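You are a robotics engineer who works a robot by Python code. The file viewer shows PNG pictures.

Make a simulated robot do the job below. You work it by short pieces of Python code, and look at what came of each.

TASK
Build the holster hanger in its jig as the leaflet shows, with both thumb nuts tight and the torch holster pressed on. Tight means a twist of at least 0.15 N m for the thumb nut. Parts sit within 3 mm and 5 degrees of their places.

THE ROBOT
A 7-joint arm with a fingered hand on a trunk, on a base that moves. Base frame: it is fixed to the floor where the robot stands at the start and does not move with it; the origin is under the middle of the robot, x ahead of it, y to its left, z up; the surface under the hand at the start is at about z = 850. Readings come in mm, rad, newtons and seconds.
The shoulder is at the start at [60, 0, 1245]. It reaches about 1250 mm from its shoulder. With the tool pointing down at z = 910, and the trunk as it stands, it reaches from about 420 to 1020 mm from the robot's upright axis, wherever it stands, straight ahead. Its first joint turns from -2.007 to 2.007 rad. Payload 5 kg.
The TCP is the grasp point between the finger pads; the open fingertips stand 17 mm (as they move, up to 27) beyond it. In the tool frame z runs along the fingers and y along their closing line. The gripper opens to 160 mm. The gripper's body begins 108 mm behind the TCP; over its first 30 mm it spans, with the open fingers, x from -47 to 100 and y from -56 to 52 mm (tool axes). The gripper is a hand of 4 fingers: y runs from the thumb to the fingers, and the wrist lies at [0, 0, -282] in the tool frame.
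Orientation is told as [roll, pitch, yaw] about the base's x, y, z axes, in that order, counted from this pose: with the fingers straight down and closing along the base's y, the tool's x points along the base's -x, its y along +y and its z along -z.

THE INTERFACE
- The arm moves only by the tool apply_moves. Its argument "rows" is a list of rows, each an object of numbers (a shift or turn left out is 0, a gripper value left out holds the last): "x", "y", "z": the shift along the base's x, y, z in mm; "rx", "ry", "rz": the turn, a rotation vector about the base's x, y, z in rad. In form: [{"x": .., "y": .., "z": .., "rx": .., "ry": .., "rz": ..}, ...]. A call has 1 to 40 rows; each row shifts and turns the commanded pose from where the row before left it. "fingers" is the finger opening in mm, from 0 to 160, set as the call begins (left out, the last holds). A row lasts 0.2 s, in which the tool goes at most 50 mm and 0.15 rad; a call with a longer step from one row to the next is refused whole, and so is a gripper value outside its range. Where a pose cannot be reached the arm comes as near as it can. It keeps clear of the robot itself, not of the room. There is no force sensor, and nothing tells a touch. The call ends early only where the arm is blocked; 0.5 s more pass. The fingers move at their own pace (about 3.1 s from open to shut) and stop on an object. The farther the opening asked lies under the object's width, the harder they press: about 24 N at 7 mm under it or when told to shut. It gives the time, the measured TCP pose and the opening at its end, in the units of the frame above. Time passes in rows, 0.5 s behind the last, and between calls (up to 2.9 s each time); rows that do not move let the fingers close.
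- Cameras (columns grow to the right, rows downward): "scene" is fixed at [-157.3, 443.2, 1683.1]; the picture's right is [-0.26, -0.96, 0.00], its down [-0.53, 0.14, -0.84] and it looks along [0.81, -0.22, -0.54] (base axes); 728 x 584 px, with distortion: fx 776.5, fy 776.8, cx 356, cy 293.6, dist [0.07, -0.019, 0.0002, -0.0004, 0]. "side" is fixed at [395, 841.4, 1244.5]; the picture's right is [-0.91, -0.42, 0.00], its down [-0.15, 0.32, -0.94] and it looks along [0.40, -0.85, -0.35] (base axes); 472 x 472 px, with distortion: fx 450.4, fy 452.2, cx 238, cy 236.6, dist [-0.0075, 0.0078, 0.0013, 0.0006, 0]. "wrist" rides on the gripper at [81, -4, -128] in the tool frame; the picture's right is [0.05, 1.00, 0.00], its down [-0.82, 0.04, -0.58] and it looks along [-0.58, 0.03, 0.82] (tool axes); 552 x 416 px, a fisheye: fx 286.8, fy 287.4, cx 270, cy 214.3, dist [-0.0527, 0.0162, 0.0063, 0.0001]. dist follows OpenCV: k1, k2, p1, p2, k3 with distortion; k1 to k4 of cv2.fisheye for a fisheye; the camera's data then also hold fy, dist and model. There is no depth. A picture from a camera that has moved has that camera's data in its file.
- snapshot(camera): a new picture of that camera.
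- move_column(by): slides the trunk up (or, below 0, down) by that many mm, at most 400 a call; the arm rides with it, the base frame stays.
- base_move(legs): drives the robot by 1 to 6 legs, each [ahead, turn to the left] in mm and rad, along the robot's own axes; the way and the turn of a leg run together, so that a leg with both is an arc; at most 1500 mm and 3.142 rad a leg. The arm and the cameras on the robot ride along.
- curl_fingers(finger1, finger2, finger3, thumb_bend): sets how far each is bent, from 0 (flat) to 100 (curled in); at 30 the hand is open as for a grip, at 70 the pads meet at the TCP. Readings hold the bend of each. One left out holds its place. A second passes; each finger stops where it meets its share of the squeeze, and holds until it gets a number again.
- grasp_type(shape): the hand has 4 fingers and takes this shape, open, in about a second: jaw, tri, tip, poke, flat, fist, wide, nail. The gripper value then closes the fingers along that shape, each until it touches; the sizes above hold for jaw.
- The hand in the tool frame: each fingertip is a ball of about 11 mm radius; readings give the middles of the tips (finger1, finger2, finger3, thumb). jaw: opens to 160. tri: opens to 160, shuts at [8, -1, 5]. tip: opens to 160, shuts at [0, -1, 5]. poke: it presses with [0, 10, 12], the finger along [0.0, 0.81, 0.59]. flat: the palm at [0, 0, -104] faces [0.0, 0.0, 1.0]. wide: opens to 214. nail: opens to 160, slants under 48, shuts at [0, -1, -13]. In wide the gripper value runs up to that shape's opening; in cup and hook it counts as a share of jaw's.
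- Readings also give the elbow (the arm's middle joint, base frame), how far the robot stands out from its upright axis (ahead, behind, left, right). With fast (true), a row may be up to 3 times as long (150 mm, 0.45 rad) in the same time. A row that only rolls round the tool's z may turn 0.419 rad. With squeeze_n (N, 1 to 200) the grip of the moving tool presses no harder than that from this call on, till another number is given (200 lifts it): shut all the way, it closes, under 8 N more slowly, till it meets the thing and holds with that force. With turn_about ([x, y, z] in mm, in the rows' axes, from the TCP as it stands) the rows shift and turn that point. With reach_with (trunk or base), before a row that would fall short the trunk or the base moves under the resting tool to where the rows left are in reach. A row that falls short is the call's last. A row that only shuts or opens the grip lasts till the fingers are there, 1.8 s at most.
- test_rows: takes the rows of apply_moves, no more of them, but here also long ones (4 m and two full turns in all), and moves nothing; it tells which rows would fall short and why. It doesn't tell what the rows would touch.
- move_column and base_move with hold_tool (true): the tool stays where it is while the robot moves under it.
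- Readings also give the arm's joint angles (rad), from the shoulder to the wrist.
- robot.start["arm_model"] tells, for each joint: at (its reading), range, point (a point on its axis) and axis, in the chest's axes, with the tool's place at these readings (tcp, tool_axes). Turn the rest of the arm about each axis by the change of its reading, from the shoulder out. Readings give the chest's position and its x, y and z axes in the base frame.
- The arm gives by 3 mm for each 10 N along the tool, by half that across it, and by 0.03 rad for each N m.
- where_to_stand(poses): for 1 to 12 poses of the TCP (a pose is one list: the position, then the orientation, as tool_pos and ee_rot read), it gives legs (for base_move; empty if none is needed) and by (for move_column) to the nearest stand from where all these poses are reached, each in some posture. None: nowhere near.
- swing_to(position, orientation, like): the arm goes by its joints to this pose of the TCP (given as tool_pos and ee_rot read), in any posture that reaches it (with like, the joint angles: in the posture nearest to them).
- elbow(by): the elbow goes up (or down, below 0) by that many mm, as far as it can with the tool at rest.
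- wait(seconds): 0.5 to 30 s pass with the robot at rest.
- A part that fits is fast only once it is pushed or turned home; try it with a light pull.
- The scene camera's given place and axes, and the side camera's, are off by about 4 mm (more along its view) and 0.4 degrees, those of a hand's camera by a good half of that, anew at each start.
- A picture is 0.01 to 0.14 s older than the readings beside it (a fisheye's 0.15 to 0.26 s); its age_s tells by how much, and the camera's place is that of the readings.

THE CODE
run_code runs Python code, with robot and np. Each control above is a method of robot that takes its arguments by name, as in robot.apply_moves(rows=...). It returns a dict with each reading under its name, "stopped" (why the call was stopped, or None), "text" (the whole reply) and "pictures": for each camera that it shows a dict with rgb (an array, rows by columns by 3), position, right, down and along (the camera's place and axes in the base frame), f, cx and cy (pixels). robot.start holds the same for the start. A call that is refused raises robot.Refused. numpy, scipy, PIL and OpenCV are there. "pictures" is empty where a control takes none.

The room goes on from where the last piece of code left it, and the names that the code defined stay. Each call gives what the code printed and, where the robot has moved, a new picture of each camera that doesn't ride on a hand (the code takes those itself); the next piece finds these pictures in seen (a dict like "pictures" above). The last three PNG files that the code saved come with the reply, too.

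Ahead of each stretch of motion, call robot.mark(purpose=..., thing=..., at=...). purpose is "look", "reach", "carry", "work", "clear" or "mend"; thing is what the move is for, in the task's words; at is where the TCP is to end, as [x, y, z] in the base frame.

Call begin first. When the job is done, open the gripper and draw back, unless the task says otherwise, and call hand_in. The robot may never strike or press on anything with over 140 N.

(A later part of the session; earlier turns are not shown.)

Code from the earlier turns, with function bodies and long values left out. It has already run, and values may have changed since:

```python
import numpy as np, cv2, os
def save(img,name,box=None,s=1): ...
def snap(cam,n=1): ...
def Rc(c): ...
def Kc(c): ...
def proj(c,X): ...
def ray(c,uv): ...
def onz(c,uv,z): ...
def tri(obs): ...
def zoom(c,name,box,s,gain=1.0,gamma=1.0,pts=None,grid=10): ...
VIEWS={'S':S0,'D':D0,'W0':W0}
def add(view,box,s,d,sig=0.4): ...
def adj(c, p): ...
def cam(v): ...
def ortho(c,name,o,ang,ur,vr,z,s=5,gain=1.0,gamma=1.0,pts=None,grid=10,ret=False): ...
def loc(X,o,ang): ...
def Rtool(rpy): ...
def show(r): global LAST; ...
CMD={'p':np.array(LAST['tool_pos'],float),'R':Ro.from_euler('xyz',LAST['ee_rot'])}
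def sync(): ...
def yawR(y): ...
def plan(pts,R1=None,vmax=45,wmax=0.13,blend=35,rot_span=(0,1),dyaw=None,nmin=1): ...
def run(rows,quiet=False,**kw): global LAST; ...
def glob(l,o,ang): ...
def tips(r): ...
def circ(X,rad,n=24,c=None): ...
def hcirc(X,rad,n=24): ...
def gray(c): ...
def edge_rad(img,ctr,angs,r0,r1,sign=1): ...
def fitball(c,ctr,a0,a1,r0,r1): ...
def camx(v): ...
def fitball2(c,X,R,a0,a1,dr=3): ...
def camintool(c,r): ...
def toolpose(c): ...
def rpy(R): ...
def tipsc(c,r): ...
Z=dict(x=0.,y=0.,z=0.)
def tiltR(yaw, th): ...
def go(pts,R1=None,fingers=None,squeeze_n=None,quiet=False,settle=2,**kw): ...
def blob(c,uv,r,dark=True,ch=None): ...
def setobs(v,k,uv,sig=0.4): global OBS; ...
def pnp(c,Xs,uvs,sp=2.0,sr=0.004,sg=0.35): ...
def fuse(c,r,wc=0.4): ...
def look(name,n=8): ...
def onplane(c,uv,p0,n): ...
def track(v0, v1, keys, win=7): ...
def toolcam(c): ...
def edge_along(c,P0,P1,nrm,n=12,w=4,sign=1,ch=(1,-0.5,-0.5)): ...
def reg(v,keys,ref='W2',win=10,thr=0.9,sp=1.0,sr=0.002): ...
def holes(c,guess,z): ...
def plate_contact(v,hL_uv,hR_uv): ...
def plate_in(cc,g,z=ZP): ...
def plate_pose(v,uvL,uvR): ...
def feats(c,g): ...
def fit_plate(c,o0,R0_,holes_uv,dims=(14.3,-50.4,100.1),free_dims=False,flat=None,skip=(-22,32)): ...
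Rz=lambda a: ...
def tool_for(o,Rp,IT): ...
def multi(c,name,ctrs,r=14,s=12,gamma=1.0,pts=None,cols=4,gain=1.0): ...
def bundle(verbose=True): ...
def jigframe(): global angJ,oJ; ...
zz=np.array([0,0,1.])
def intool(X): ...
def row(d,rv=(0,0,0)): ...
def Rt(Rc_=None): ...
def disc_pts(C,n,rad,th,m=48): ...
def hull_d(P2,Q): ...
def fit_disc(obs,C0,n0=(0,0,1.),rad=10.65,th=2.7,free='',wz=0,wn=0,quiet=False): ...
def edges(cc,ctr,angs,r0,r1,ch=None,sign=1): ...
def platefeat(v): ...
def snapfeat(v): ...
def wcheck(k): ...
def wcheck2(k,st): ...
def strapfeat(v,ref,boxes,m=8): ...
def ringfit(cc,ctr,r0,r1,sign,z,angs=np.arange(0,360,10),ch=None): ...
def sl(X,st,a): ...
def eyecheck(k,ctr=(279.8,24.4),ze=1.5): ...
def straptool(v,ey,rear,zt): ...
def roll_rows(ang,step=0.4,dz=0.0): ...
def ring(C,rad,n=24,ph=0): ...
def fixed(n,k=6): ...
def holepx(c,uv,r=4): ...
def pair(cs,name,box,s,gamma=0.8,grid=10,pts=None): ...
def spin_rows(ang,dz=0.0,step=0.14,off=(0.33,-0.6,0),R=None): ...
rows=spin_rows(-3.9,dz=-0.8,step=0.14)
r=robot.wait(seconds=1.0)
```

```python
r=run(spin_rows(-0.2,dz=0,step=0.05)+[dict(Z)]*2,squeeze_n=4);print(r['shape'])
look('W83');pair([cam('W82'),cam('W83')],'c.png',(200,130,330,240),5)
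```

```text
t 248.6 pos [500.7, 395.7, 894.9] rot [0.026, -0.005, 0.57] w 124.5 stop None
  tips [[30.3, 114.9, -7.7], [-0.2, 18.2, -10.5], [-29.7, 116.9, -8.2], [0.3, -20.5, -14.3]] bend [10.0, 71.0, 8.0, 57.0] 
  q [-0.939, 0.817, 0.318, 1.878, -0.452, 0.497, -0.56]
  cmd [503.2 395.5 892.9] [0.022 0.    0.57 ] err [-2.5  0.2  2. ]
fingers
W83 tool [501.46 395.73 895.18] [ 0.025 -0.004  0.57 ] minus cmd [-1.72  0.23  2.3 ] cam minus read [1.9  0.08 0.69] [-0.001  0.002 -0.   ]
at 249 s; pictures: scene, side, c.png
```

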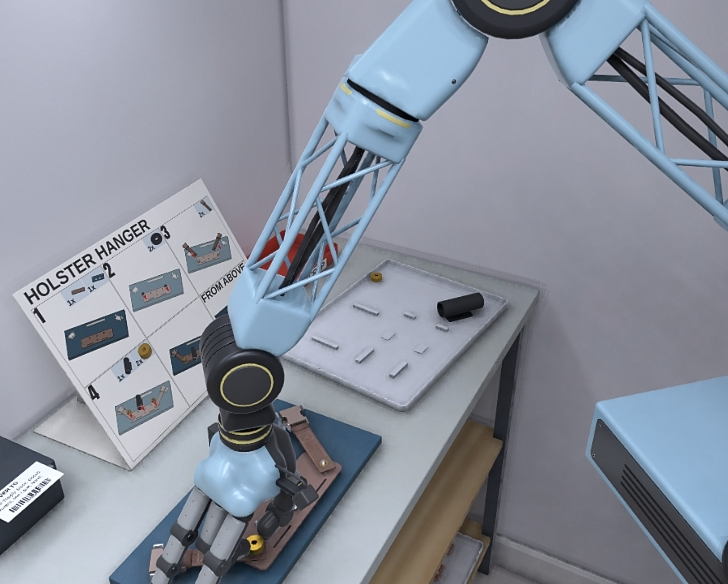

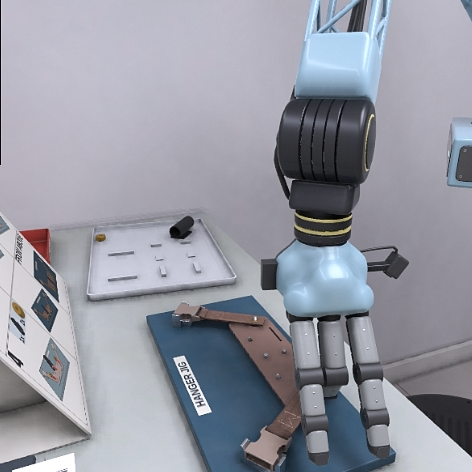

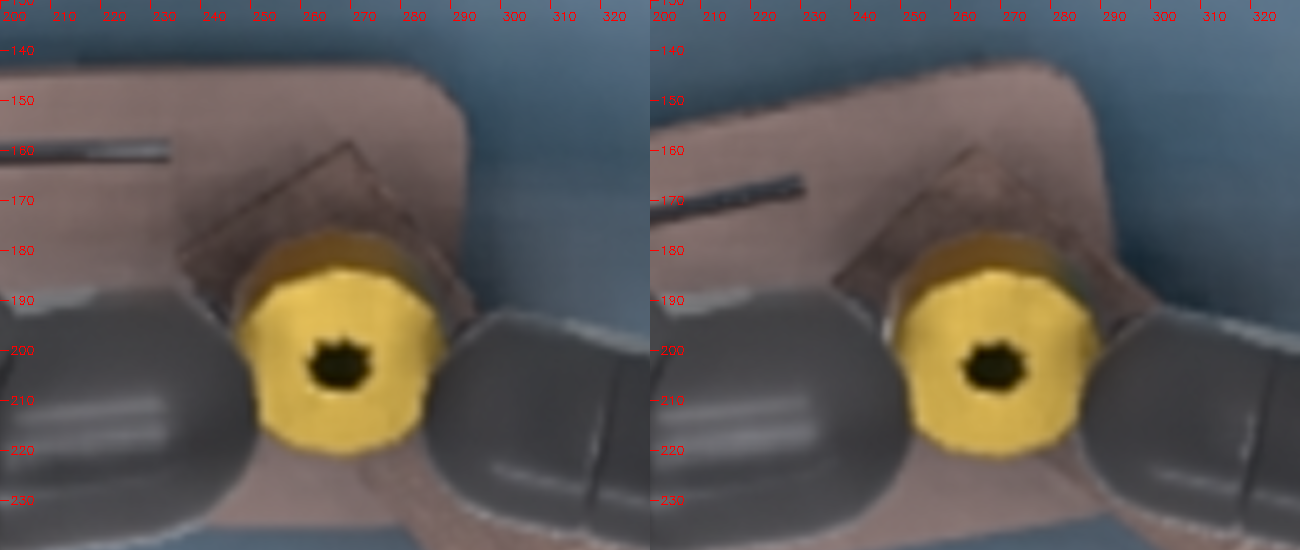

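```python
rows=spin_rows(-4.2,dz=-1.0,step=0.14)
t=robot.test_rows(rows=rows)['text'];print(t)
assert t.startswith('every')
r=run(rows+[dict(Z)]*2);print([l for l in r['text'].split('\n') if 'allow' in l])
look('W84');D,S=fixed(84)
pair([cam('D80'),cam('D84')],'a.png',(275,350,345,420),9)
pair([cam('S80'),cam('S84')],'b.png',(215,510,285,580),9)
pair([cam('W83'),cam('W84')],'c.png',(200,130,330,240),5)
```

```text
every row is in reach
fingertips at the last pose, as now bent (base frame): [[475.0, 280.0, 905.0], [494.0, 380.0, 907.0], [421.0, 306.0, 906.0], [512.0, 414.0, 909.0]]
t 255.3 pos [502.1, 395.0, 895.6] rot [0.025, 0.001, 2.656] w 124.0 stop None
  tips [[30.3, 114.9, -7.7], [0.4, 18.6, -11.1], [-29.7, 116.9, -8.2], [0.3, -19.5, -13.9]] bend [10.0, 71.0, 8.0, 57.0] 
  q [-1.693, 0.935, -0.67, 1.847, 0.874, 0.714, 2.581]
  cmd [502.6 394.4 891.9] [ 0.022 -0.     2.653] err [-0.5  0.6  3.7]
["joints allow a turn about the tool's z of: [0.349, -6.283]"]
W84 tool [501.98 395.15 895.68] [0.026 0.002 2.655] minus cmd [-0.67  0.7   3.81] cam minus read [-0.29  0.37  0.21] [ 0.002  0.001 -0.001]
at 255 s; pictures: scene, side, a.png, b.png, c.png
```

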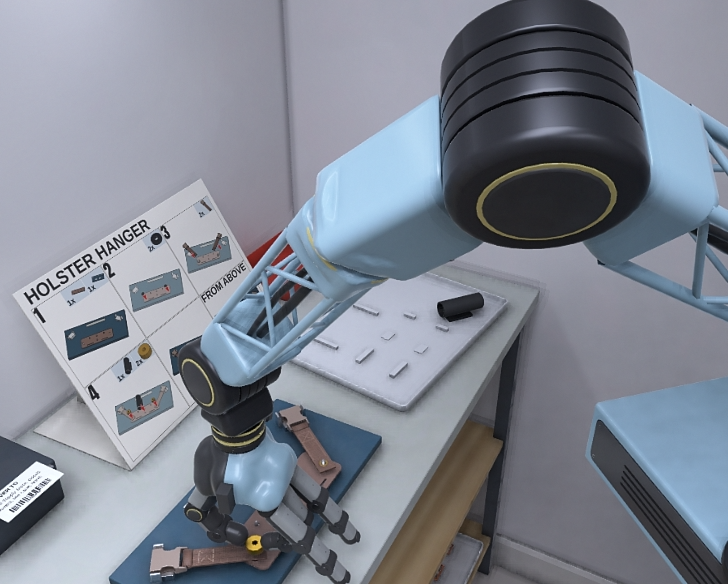

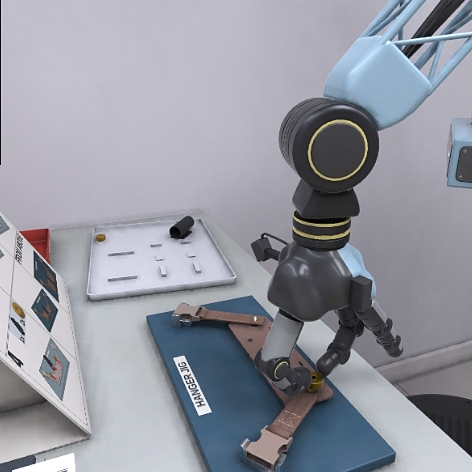

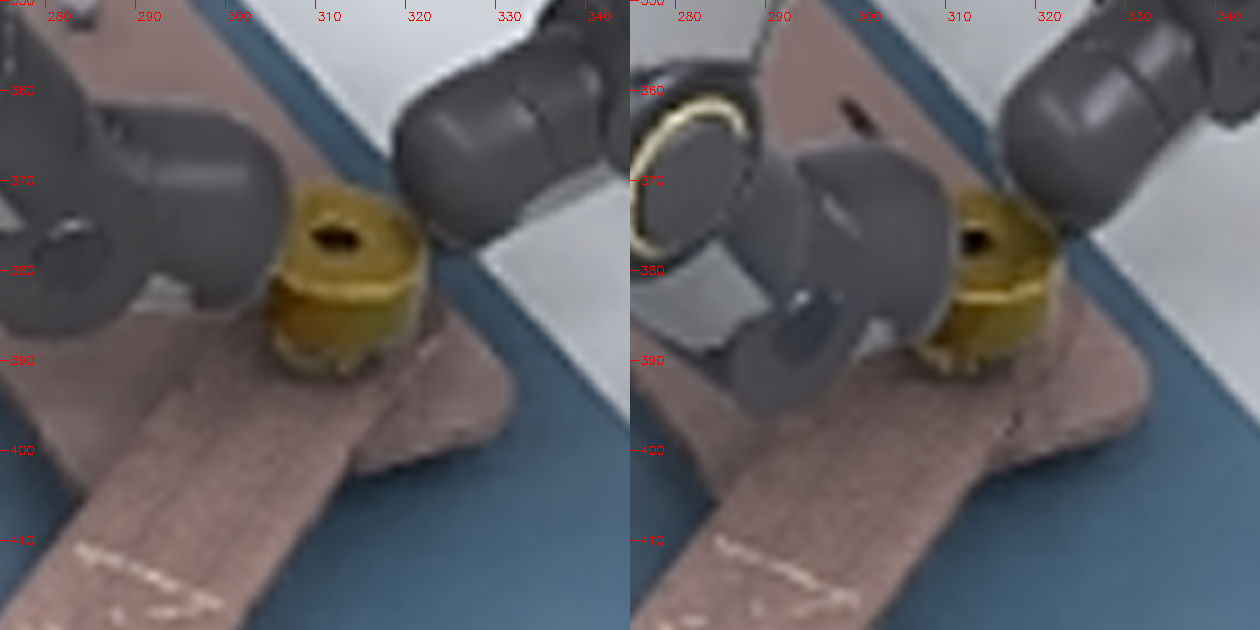

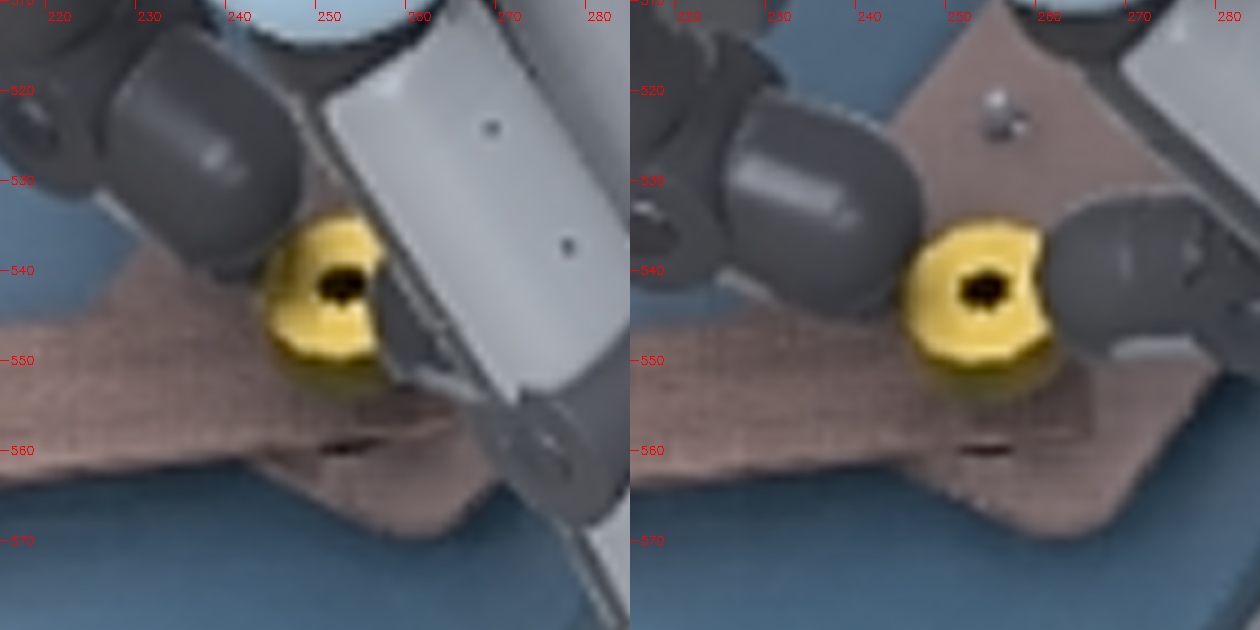

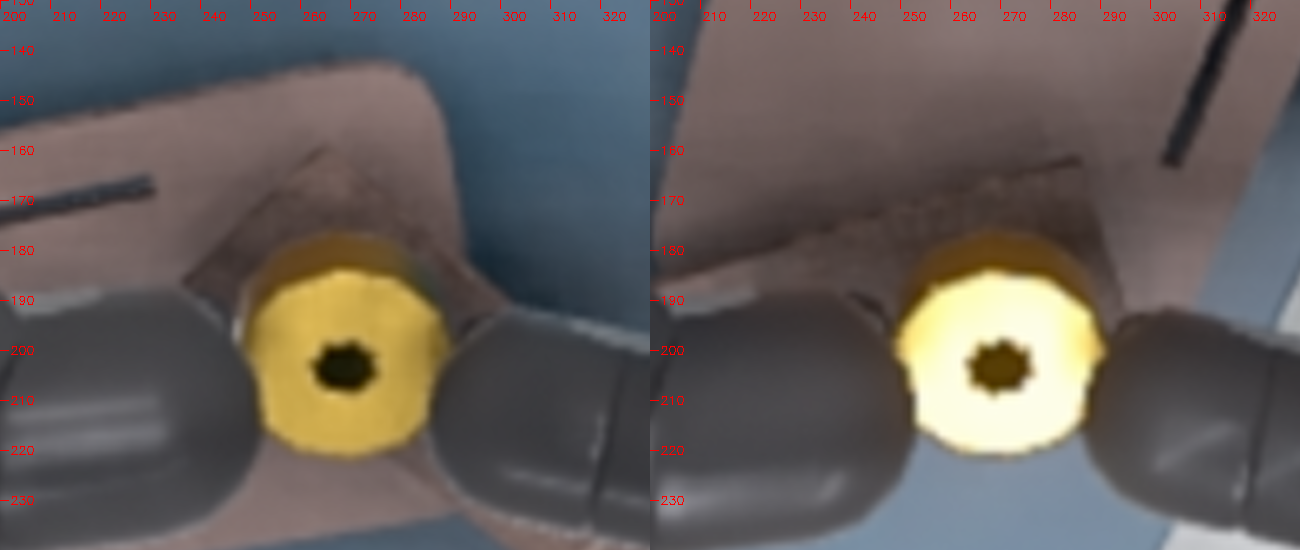

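```python
def nutfit(n,h0=None,show_=True,name=None):
    D_,S_=cam('D%d'%n),cam('S%d'%n)
    pa=blob(D_,proj(D_,h0)[0],4);pb=blob(S_,proj(S_,h0)[0],4)
    h,e=tri([(D_,pa),(S_,pb)]);print(n,pa.round(2),pb.round(2),h.round(2),e);return h
h80=nutfit(80,np.array([503.9,396.9,899.6]))
h84=nutfit(84,np.array([503.9,395.9,899.]))
pb=blob(cam('S84'),(254.3,542.1),4);print(pb)
for ux in (312.8,313.2,313.6):
    print(tri([(cam('D84'),(ux,376.8)),(cam('S84'),pb)]))
h=tri([(cam('D84'),(313.2,376.8)),(cam('S84'),pb)])[0]
pair([cam('D80'),cam('D84')],'a.png',(298,365,328,397),22,gamma=0.7,grid=5,pts=[proj(cam('D80'),np.r_[hcirc(h80,11.75),hcirc(h80-10*zz,11.75)]),proj(cam('D84'),np.r_[hcirc(h,11.75),hcirc(h-10*zz,11.75)])])
```

```text
80 [312.32 376.58] [253.81 541.73] [504.2  395.85 898.56] [array([-0.04, -0.02]), array([ 0.  , -0.03])]
84 [313.57 377.  ] [254.32 542.2 ] [502.97 395.47 898.46] [array([-0.21, -0.28]), array([-0.04,  0.26])]
[254.318 542.199]
(array([503.735, 395.324, 898.037]), [array([-0.05, -0.03]), array([ 0.  , -0.02])])
(array([503.317, 395.388, 898.351]), [array([-0.11, -0.12]), array([-0.02,  0.09])])
(array([502.899, 395.452, 898.665]), [array([-0.17, -0.22]), array([-0.03,  0.19])])
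at 255 s; pictures: a.png
```

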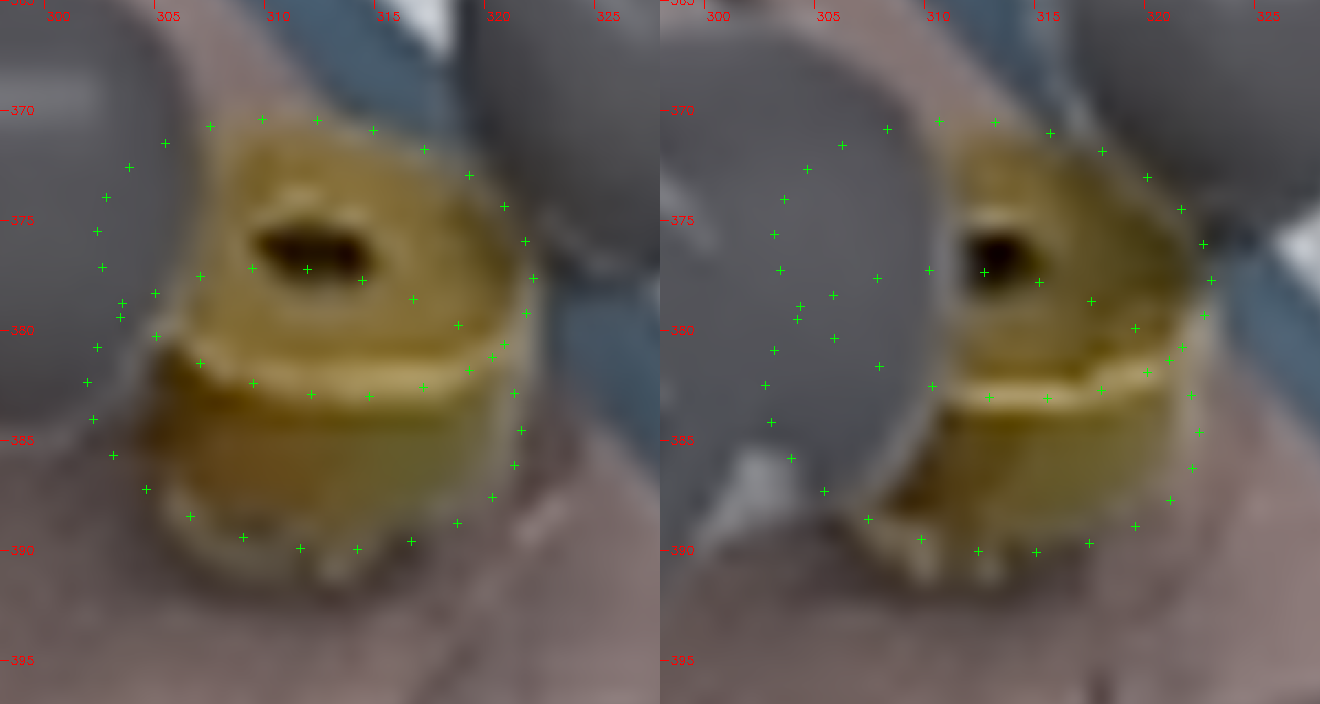

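```python
robot.mark(purpose='work',thing='thumb nut',at=[502.6,394.6,900])
r=run([row((0,0,2.5)),row((0,0,2.5)),row((0,0,3))],fingers=26);print(r['shape'])
look('W85');D,S=fixed(85)
pair([cam('D84'),cam('D85')],'a.png',(275,350,345,420),9)
pair([cam('S84'),cam('S85')],'b.png',(215,510,285,580),9)
pair([cam('W84'),cam('W85')],'c.png',(200,130,330,240),5)
```

```text
t 256.4 pos [502.3, 396.0, 902.8] rot [0.025, 0.001, 2.658] w 24.3 stop None
  tips [[29.7, 115.5, -5.6], [0.2, 24.1, -11.2], [-29.7, 116.9, -8.2], [0.0, -25.1, -14.1]] bend [9.0, 69.0, 7.0, 54.0] 
  q [-1.7, 0.923, -0.679, 1.85, 0.866, 0.723, 2.588]
  cmd [502.6 394.4 899.9] [ 0.022 -0.     2.653] err [-0.3  1.6  2.9]
nail
W85 tool [501.31 395.12 903.1 ] [0.024 0.001 2.658] minus cmd [-1.34  0.68  3.22] cam minus read [-2.48 -2.19  0.75] [-0.001 -0.    -0.001]
at 256 s; pictures: scene, side, a.png, b.png, c.png
```

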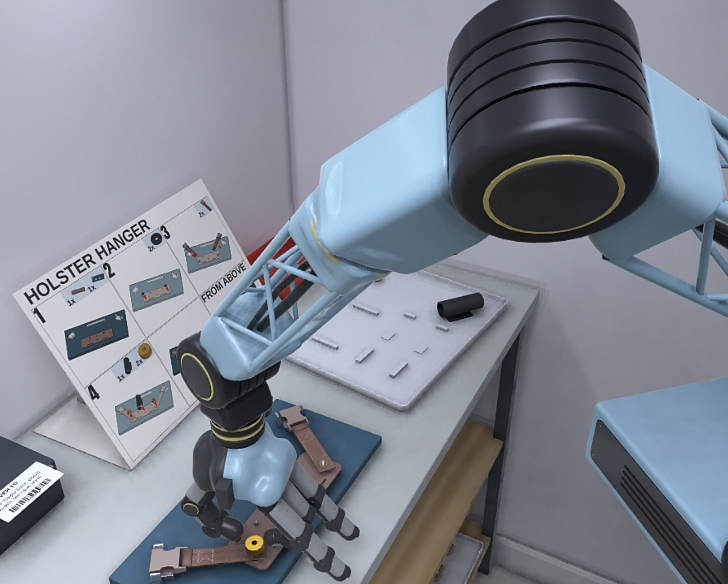

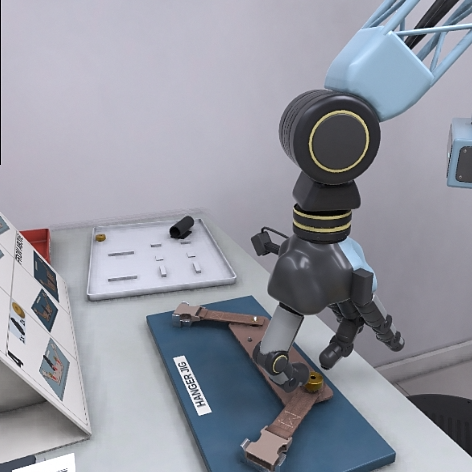

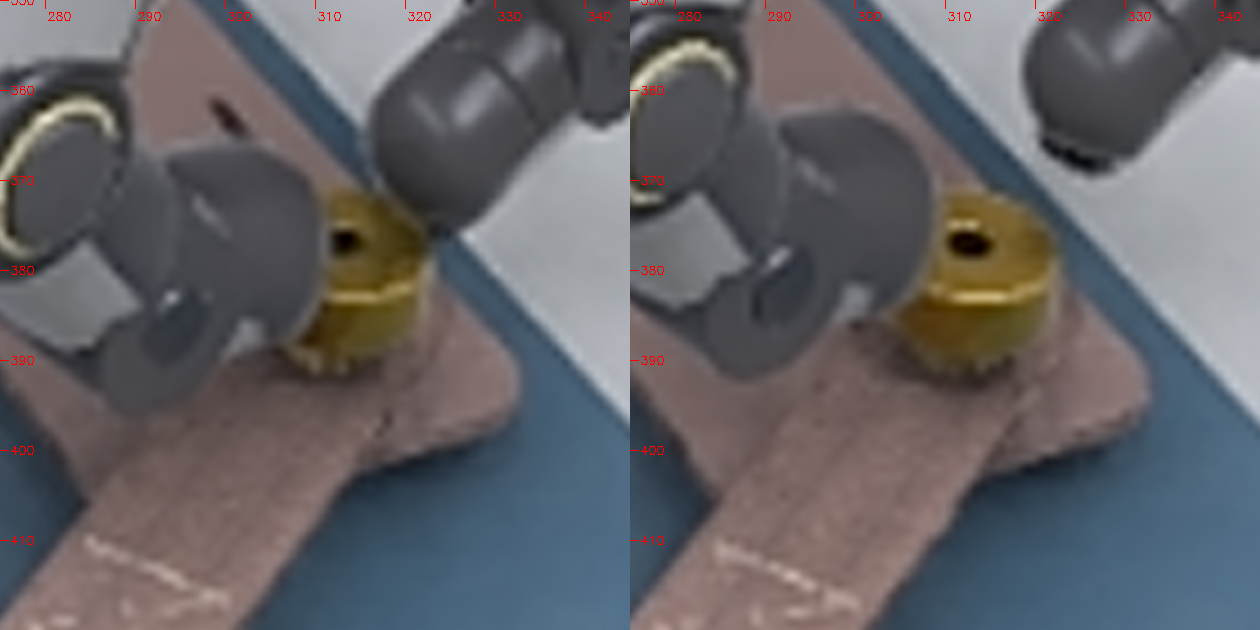

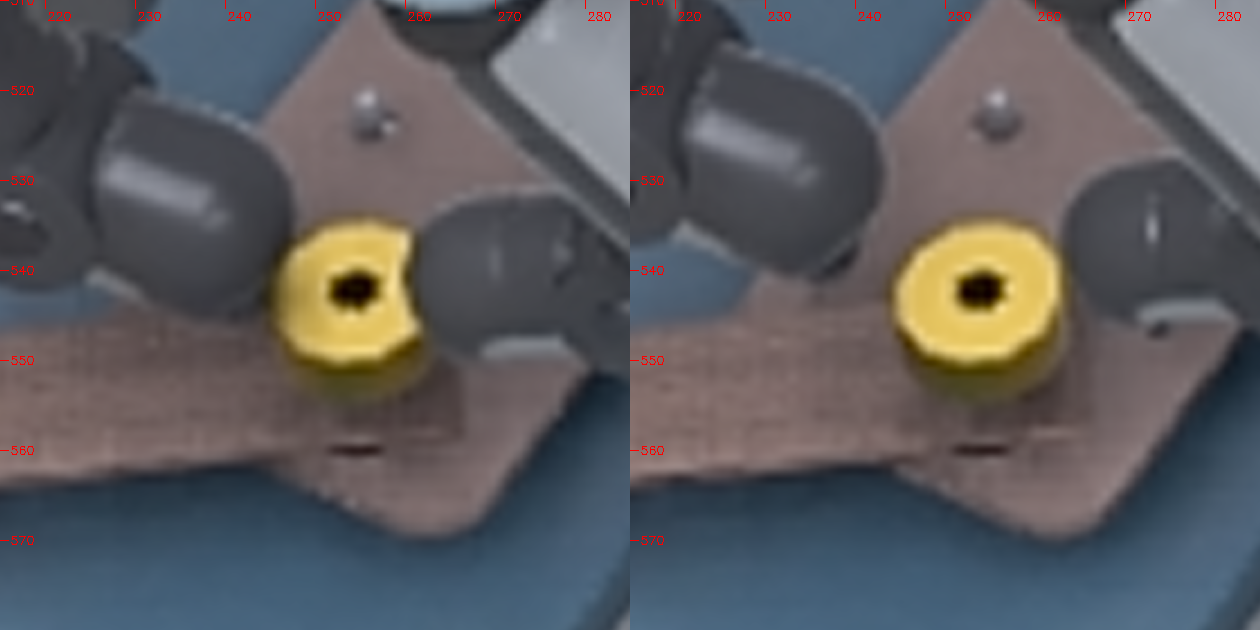

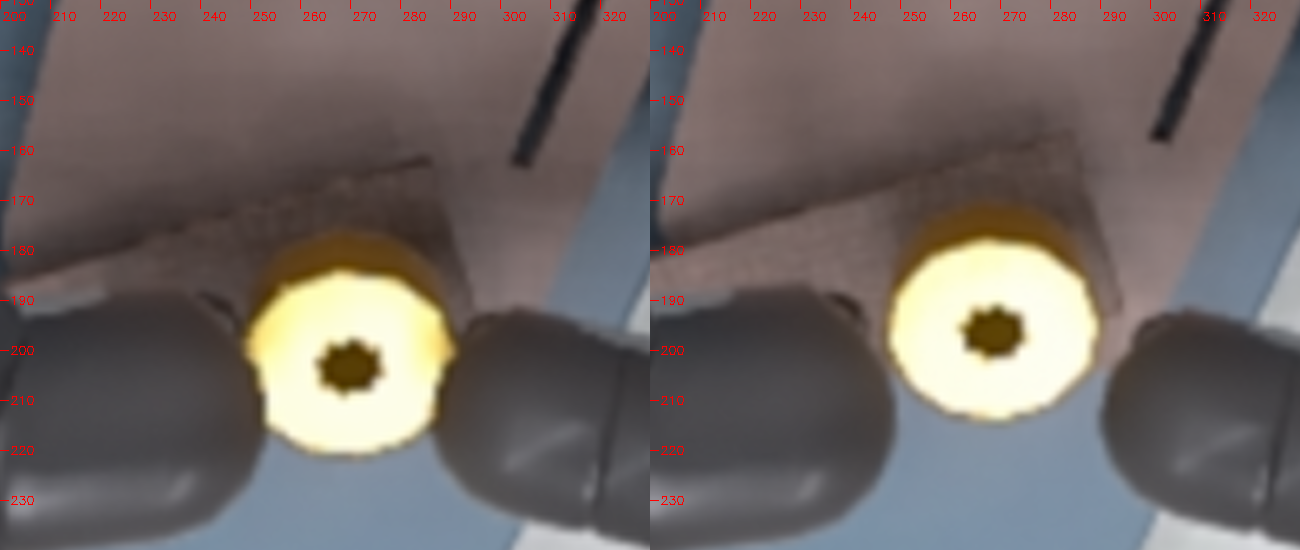

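```python
h85=nutfit(85,np.array([503.5,395.6,898.3]))
W=cam('W85');pw=blob(W,(268.7,196.6),9);print(pw,onz(W,pw,h85[2]),onz(W,pw,h85[2]-1))
print(tri([(cam('D80'),(312.32,376.58)),(cam('S80'),(252.95,541.62))]))
print(tri([(cam('D79'),(311.01,371.36)),(cam('S79'),(251.2,536.6))]))
for a in (6.4,6.8,7.0,7.2,7.4):
    rows=[row((0,0,0),(0,0,a/16))]*16
    print(a,robot.test_rows(rows=rows)['text'][:200])
```

```text
85 [312.74 377.14] [253.88 542.24] [503.7  395.89 898.05] [array([-0.09, -0.1 ]), array([-0.01,  0.05])]
[268.651 196.443] [[500.665 395.584 898.049]] [[500.092 395.826 897.049]]
(array([503.952, 396.9  , 899.381]), [array([-0.04, -0.02]), array([ 0.  , -0.03])])
(array([505.586, 398.27 , 907.205]), [array([-0.01,  0.03]), array([ 0.01, -0.09])])
6.4 every row is in reach
fingertips at the last pose, as now bent (base frame): [[488.0, 277.0, 912.0], [493.0, 373.0, 916.0], [432.0, 297.0, 914.0], [511.0, 419.0, 917.0]]
6.8 every row is in reach
fingertips at the last pose, as now bent (base frame): [[535.0, 281.0, 912.0], [503.0, 372.0, 916.0], [475.0, 278.0, 914.0], [501.0, 421.0, 917.0]]
7.0 every row is in reach
fingertips at the last pose, as now bent (base frame): [[557.0, 290.0, 912.0], [507.0, 372.0, 916.0], [499.0, 275.0, 914.0], [496.0, 420.0, 917.0]]
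7.2 every row is in reach
fingertips at the last pose, as now bent (base frame): [[577.0, 303.0, 912.0], [512.0, 374.0, 916.0], [523.0, 277.0, 914.0], [491.0, 418.0, 917.0]]
7.4 would fall short: row 16 (row 16: joint 7 at its end (1 is at the shoulder); short by 1.0 mm and 0.122 rad; another posture of the arm reaches the last pose; with reach_with the robot looks for a plac
at 256 s; pictures: scene, side
```

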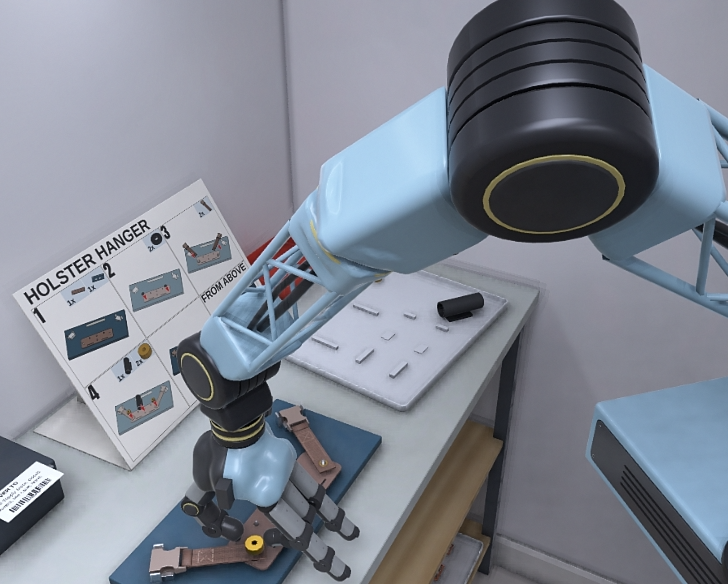

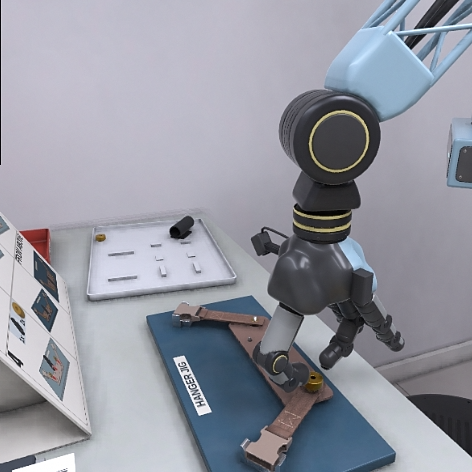

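```python
def ease(n,k=2):
    w=np.minimum(1,np.minimum(np.arange(1,n+1),np.arange(n,0,-1))/(k+1.0));return np.r_[0,np.cumsum(w)]/w.sum()
OFF=np.array([0.33,-0.3,0])
def cur_yaw_tilt():
    e=CMD['R'].as_euler('xyz');return e[2],e[0]
def swing_rows(axis,ang,zs,th1=None,step=0.42,k=2,lead=0):
    # turn the tool about the vertical through axis; zs: function f in[0,1] -> commanded z
    y0,th0=cur_yaw_tilt();th1=th0 if th1 is None else th1
    n=2
    while np.diff(ease(n,k)).max()*abs(ang)>step:n+=1
    f=np.r_[np.zeros(lead),ease(n,k)];g=np.linspace(0,1,len(f))
    a0=(CMD['p']+Rt()@OFF)[:2];rows=[];p,R=CMD['p'].copy(),CMD['R']
    for i in range(1,len(f)):
        R1=tiltR(y0+ang*f[i],th0+(th1-th0)*f[i]);a=a0+(np.array(axis)-a0)*f[i]
        p1=np.r_[a-(Rt(R1)@OFF)[:2],zs(f[i],g[i])]
        rows.append(row(p1-p,(R1*R.inv()).as_rotvec()));p,R=p1,R1
    return rows
AX=np.array([502.6,394.6])
z0=CMD['p'][2]
rows=swing_rows(AX,6.807,lambda f,g:np.interp(g,[0,0.75,1],[z0,z0,893.3]),th1=0.09)
print(len(rows),robot.test_rows(rows=rows)['text'])
robot.mark(purpose='work',thing='thumb nut',at=[502.6,394.6,894.5])
r=run(rows+[dict(Z)]*2,fast=True)
look('W86');D,S=fixed(86)
pair([cam('D85'),cam('D86')],'a.png',(275,350,345,420),9)
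pair([cam('S85'),cam('S86')],'b.png',(215,510,285,580),9)
pair([cam('W84'),cam('W86')],'c.png',(200,130,330,240),5)
```

```text
19 every row is in reach
fingertips at the last pose, as now bent (base frame): [[535.0, 282.0, 913.0], [502.0, 372.0, 911.0], [475.0, 278.0, 915.0], [500.0, 421.0, 908.0]]
t 261.1 pos [501.7, 395.8, 895.3] rot [0.092, -0.003, -3.108] w 26.1 stop None
  tips [[30.2, 124.8, -15.3], [0.3, 23.6, -10.8], [-30.7, 125.2, -15.1], [-0.2, -26.7, -13.5]] bend [2.0, 69.0, 1.0, 54.0] 
  q [-0.586, 1.065, 0.878, 1.798, -1.045, 0.941, -2.74]
  cmd [502.3 394.3 893.3] [ 0.09   0.    -3.106] err [-0.6  1.5  2. ]
W86 tool [501.31 395.43 895.57] [ 0.092 -0.003 -3.106] minus cmd [-0.97  1.14  2.27] cam minus read [-0.98 -0.93  0.67] [-0.001 -0.     0.003]
at 261 s; pictures: scene, side, a.png, b.png, c.png
```

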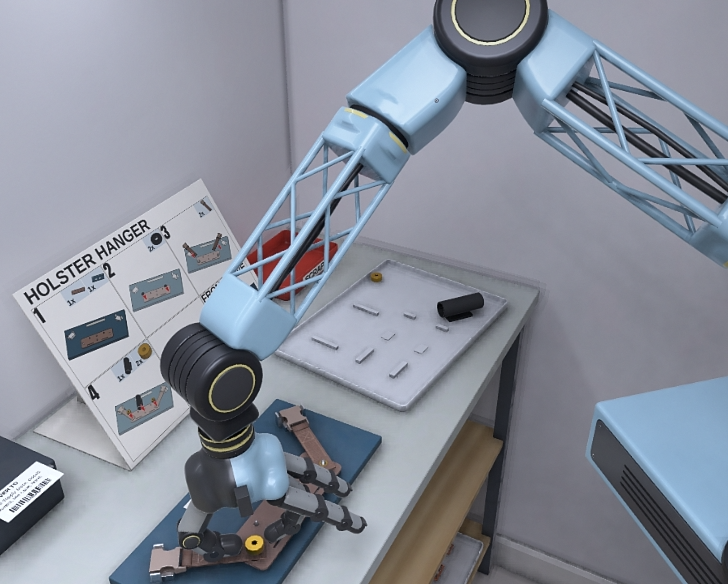

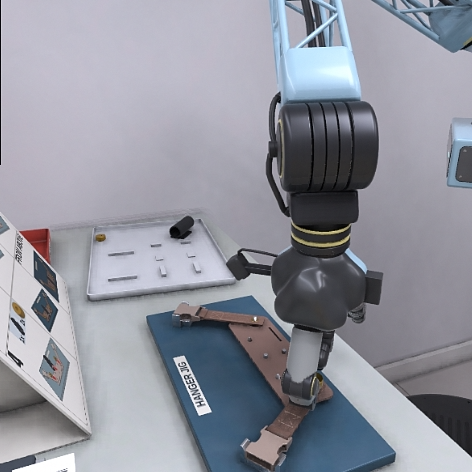

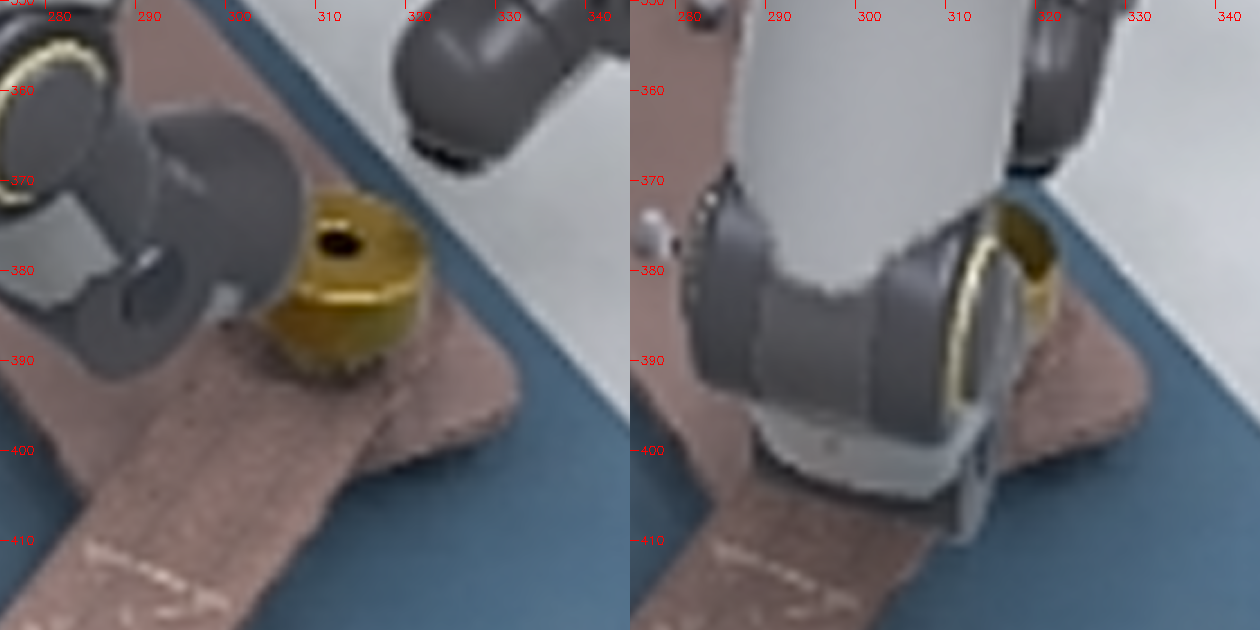

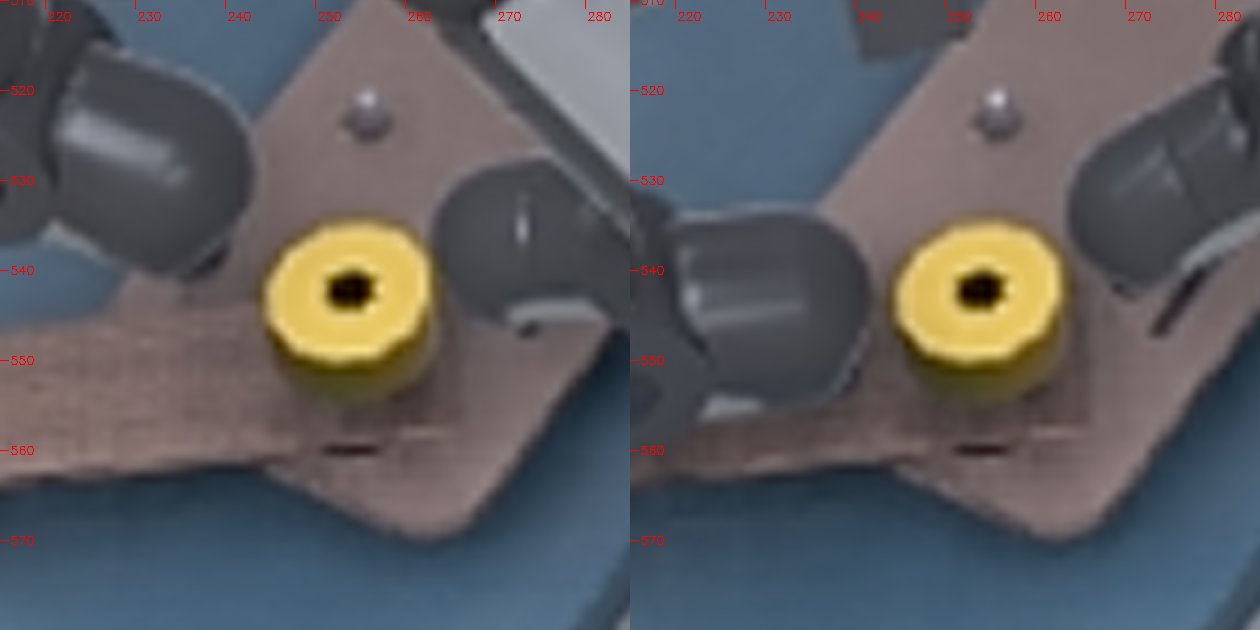

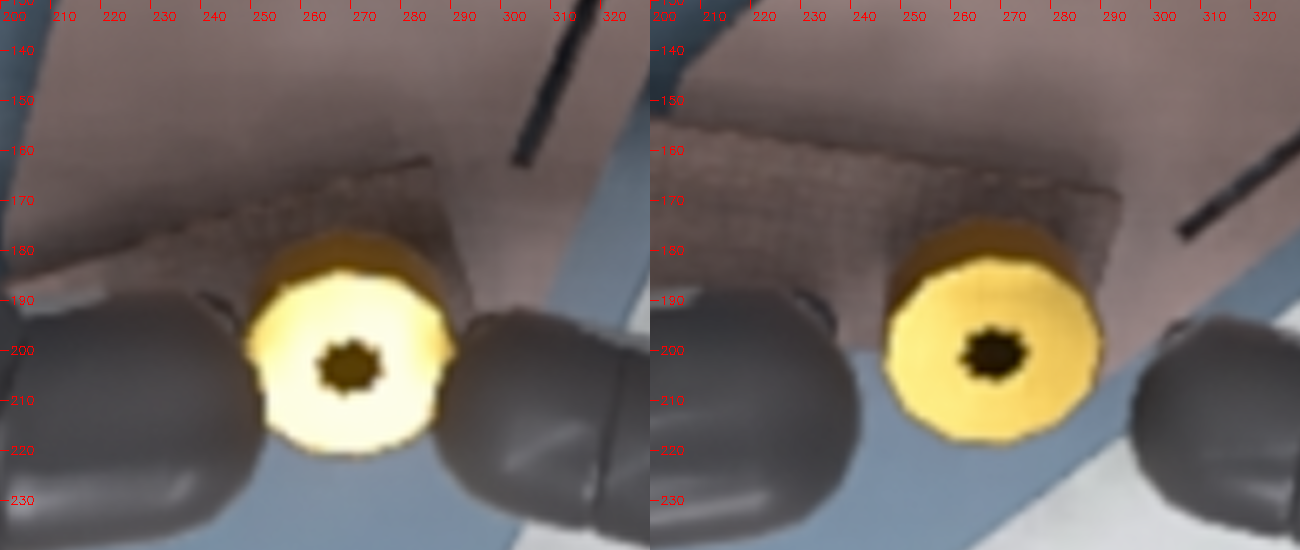

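```python
p,R=toolpose(VIEWS['W86'])
for z in (885,890,895,900,905,910):
    X=onz(cam('D86'),(311.3,410.5),z)[0];print(z,X.round(1),(R.T@(X-p-np.array([2.5,0.5,-0.5]))).round(1))
p,R=toolpose(VIEWS['W84'])
for z in (885,890,895,900,905,910):
    X=onz(cam('D84'),(290,396.2),z)[0];print(z,X.round(1),(R.T@(X-p-np.array([2.5,0.5,-0.5]))).round(1))
```

```text
885 [493.  436.5 885. ] [ -9.3 -41.7   6.3]
890 [491.7 442.1 890. ] [-10.5 -46.9   0.8]
895 [490.4 447.7 895. ] [-11.6 -52.   -4.7]
900 [489.1 453.3 900. ] [-12.7 -57.2 -10.2]
905 [487.8 458.9 905. ] [-13.8 -62.3 -15.7]
910 [486.5 464.5 910. ] [-14.9 -67.5 -21.1]
885 [522.2 424.2 885. ] [  2.3 -33.7   9.3]
890 [520.4 429.9 890. ] [ -1.9 -37.9   4.2]
895 [518.7 435.7 895. ] [ -6.1 -42.   -0.9]
900 [517.  441.4 900. ] [-10.3 -46.2  -6. ]
905 [515.3 447.2 905. ] [-14.5 -50.4 -11.2]
910 [513.6 453.  910. ] [-18.7 -54.5 -16.3]
at 261 s; pictures: none, as the robot has not moved
```

```python
AX=np.array([501.7,394.5])
def stroke(ax,z0,z1,ang=-6.807,sq=4,step=0.3,pre=3,f=10.5,ax1=None):
    p1=np.r_[np.array(ax)-(Rt()@OFF)[:2],z0]
    first=[row(p1-CMD['p'])]+[dict(Z)]*pre
    sv=CMD['p'].copy();CMD['p']=p1
    rows=swing_rows(ax if ax1 is None else ax1,ang,lambda f,g:z0+(z1-z0)*f,step=step);CMD['p']=sv
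    rows=first+rows+[dict(Z)]*2
    t=robot.test_rows(rows=rows)['text'];assert t.startswith('every'),t
    return run(rows,fingers=f,squeeze_n=sq,fast=True)
robot.mark(purpose='work',thing='thumb nut',at=[501.7,394.5,893])
r=stroke(AX,892.7,890.2)
look('W87');D,S=fixed(87)
pair([cam('D84'),cam('D87')],'a.png',(275,350,345,420),9)
pair([cam('S84'),cam('S87')],'b.png',(215,510,285,580),9)
pair([cam('W84'),cam('W87')],'c.png',(200,130,330,240),5)
```

```text
t 267.4 pos [501.5, 396.0, 893.9] rot [0.091, -0.002, 2.648] w 14.1 stop None
  tips [[29.7, 105.4, -0.6], [-0.1, 16.3, -12.5], [-29.7, 105.6, -1.5], [0.6, -20.4, -14.5]] bend [18.0, 72.0, 17.0, 56.0] 
  q [-1.717, 0.99, -0.728, 1.794, 0.881, 0.829, 2.601]
  cmd [501.3 394.4 890.2] [ 0.09  -0.     2.653] err [0.2 1.6 3.7]
W87 tool [500.39 396.16 894.19] [ 0.09  -0.002  2.65 ] minus cmd [-0.88  1.77  3.99] cam minus read [-2.77  0.4   0.73] [-0.001  0.     0.003]
at 267 s; pictures: scene, side, a.png, b.png, c.png
```

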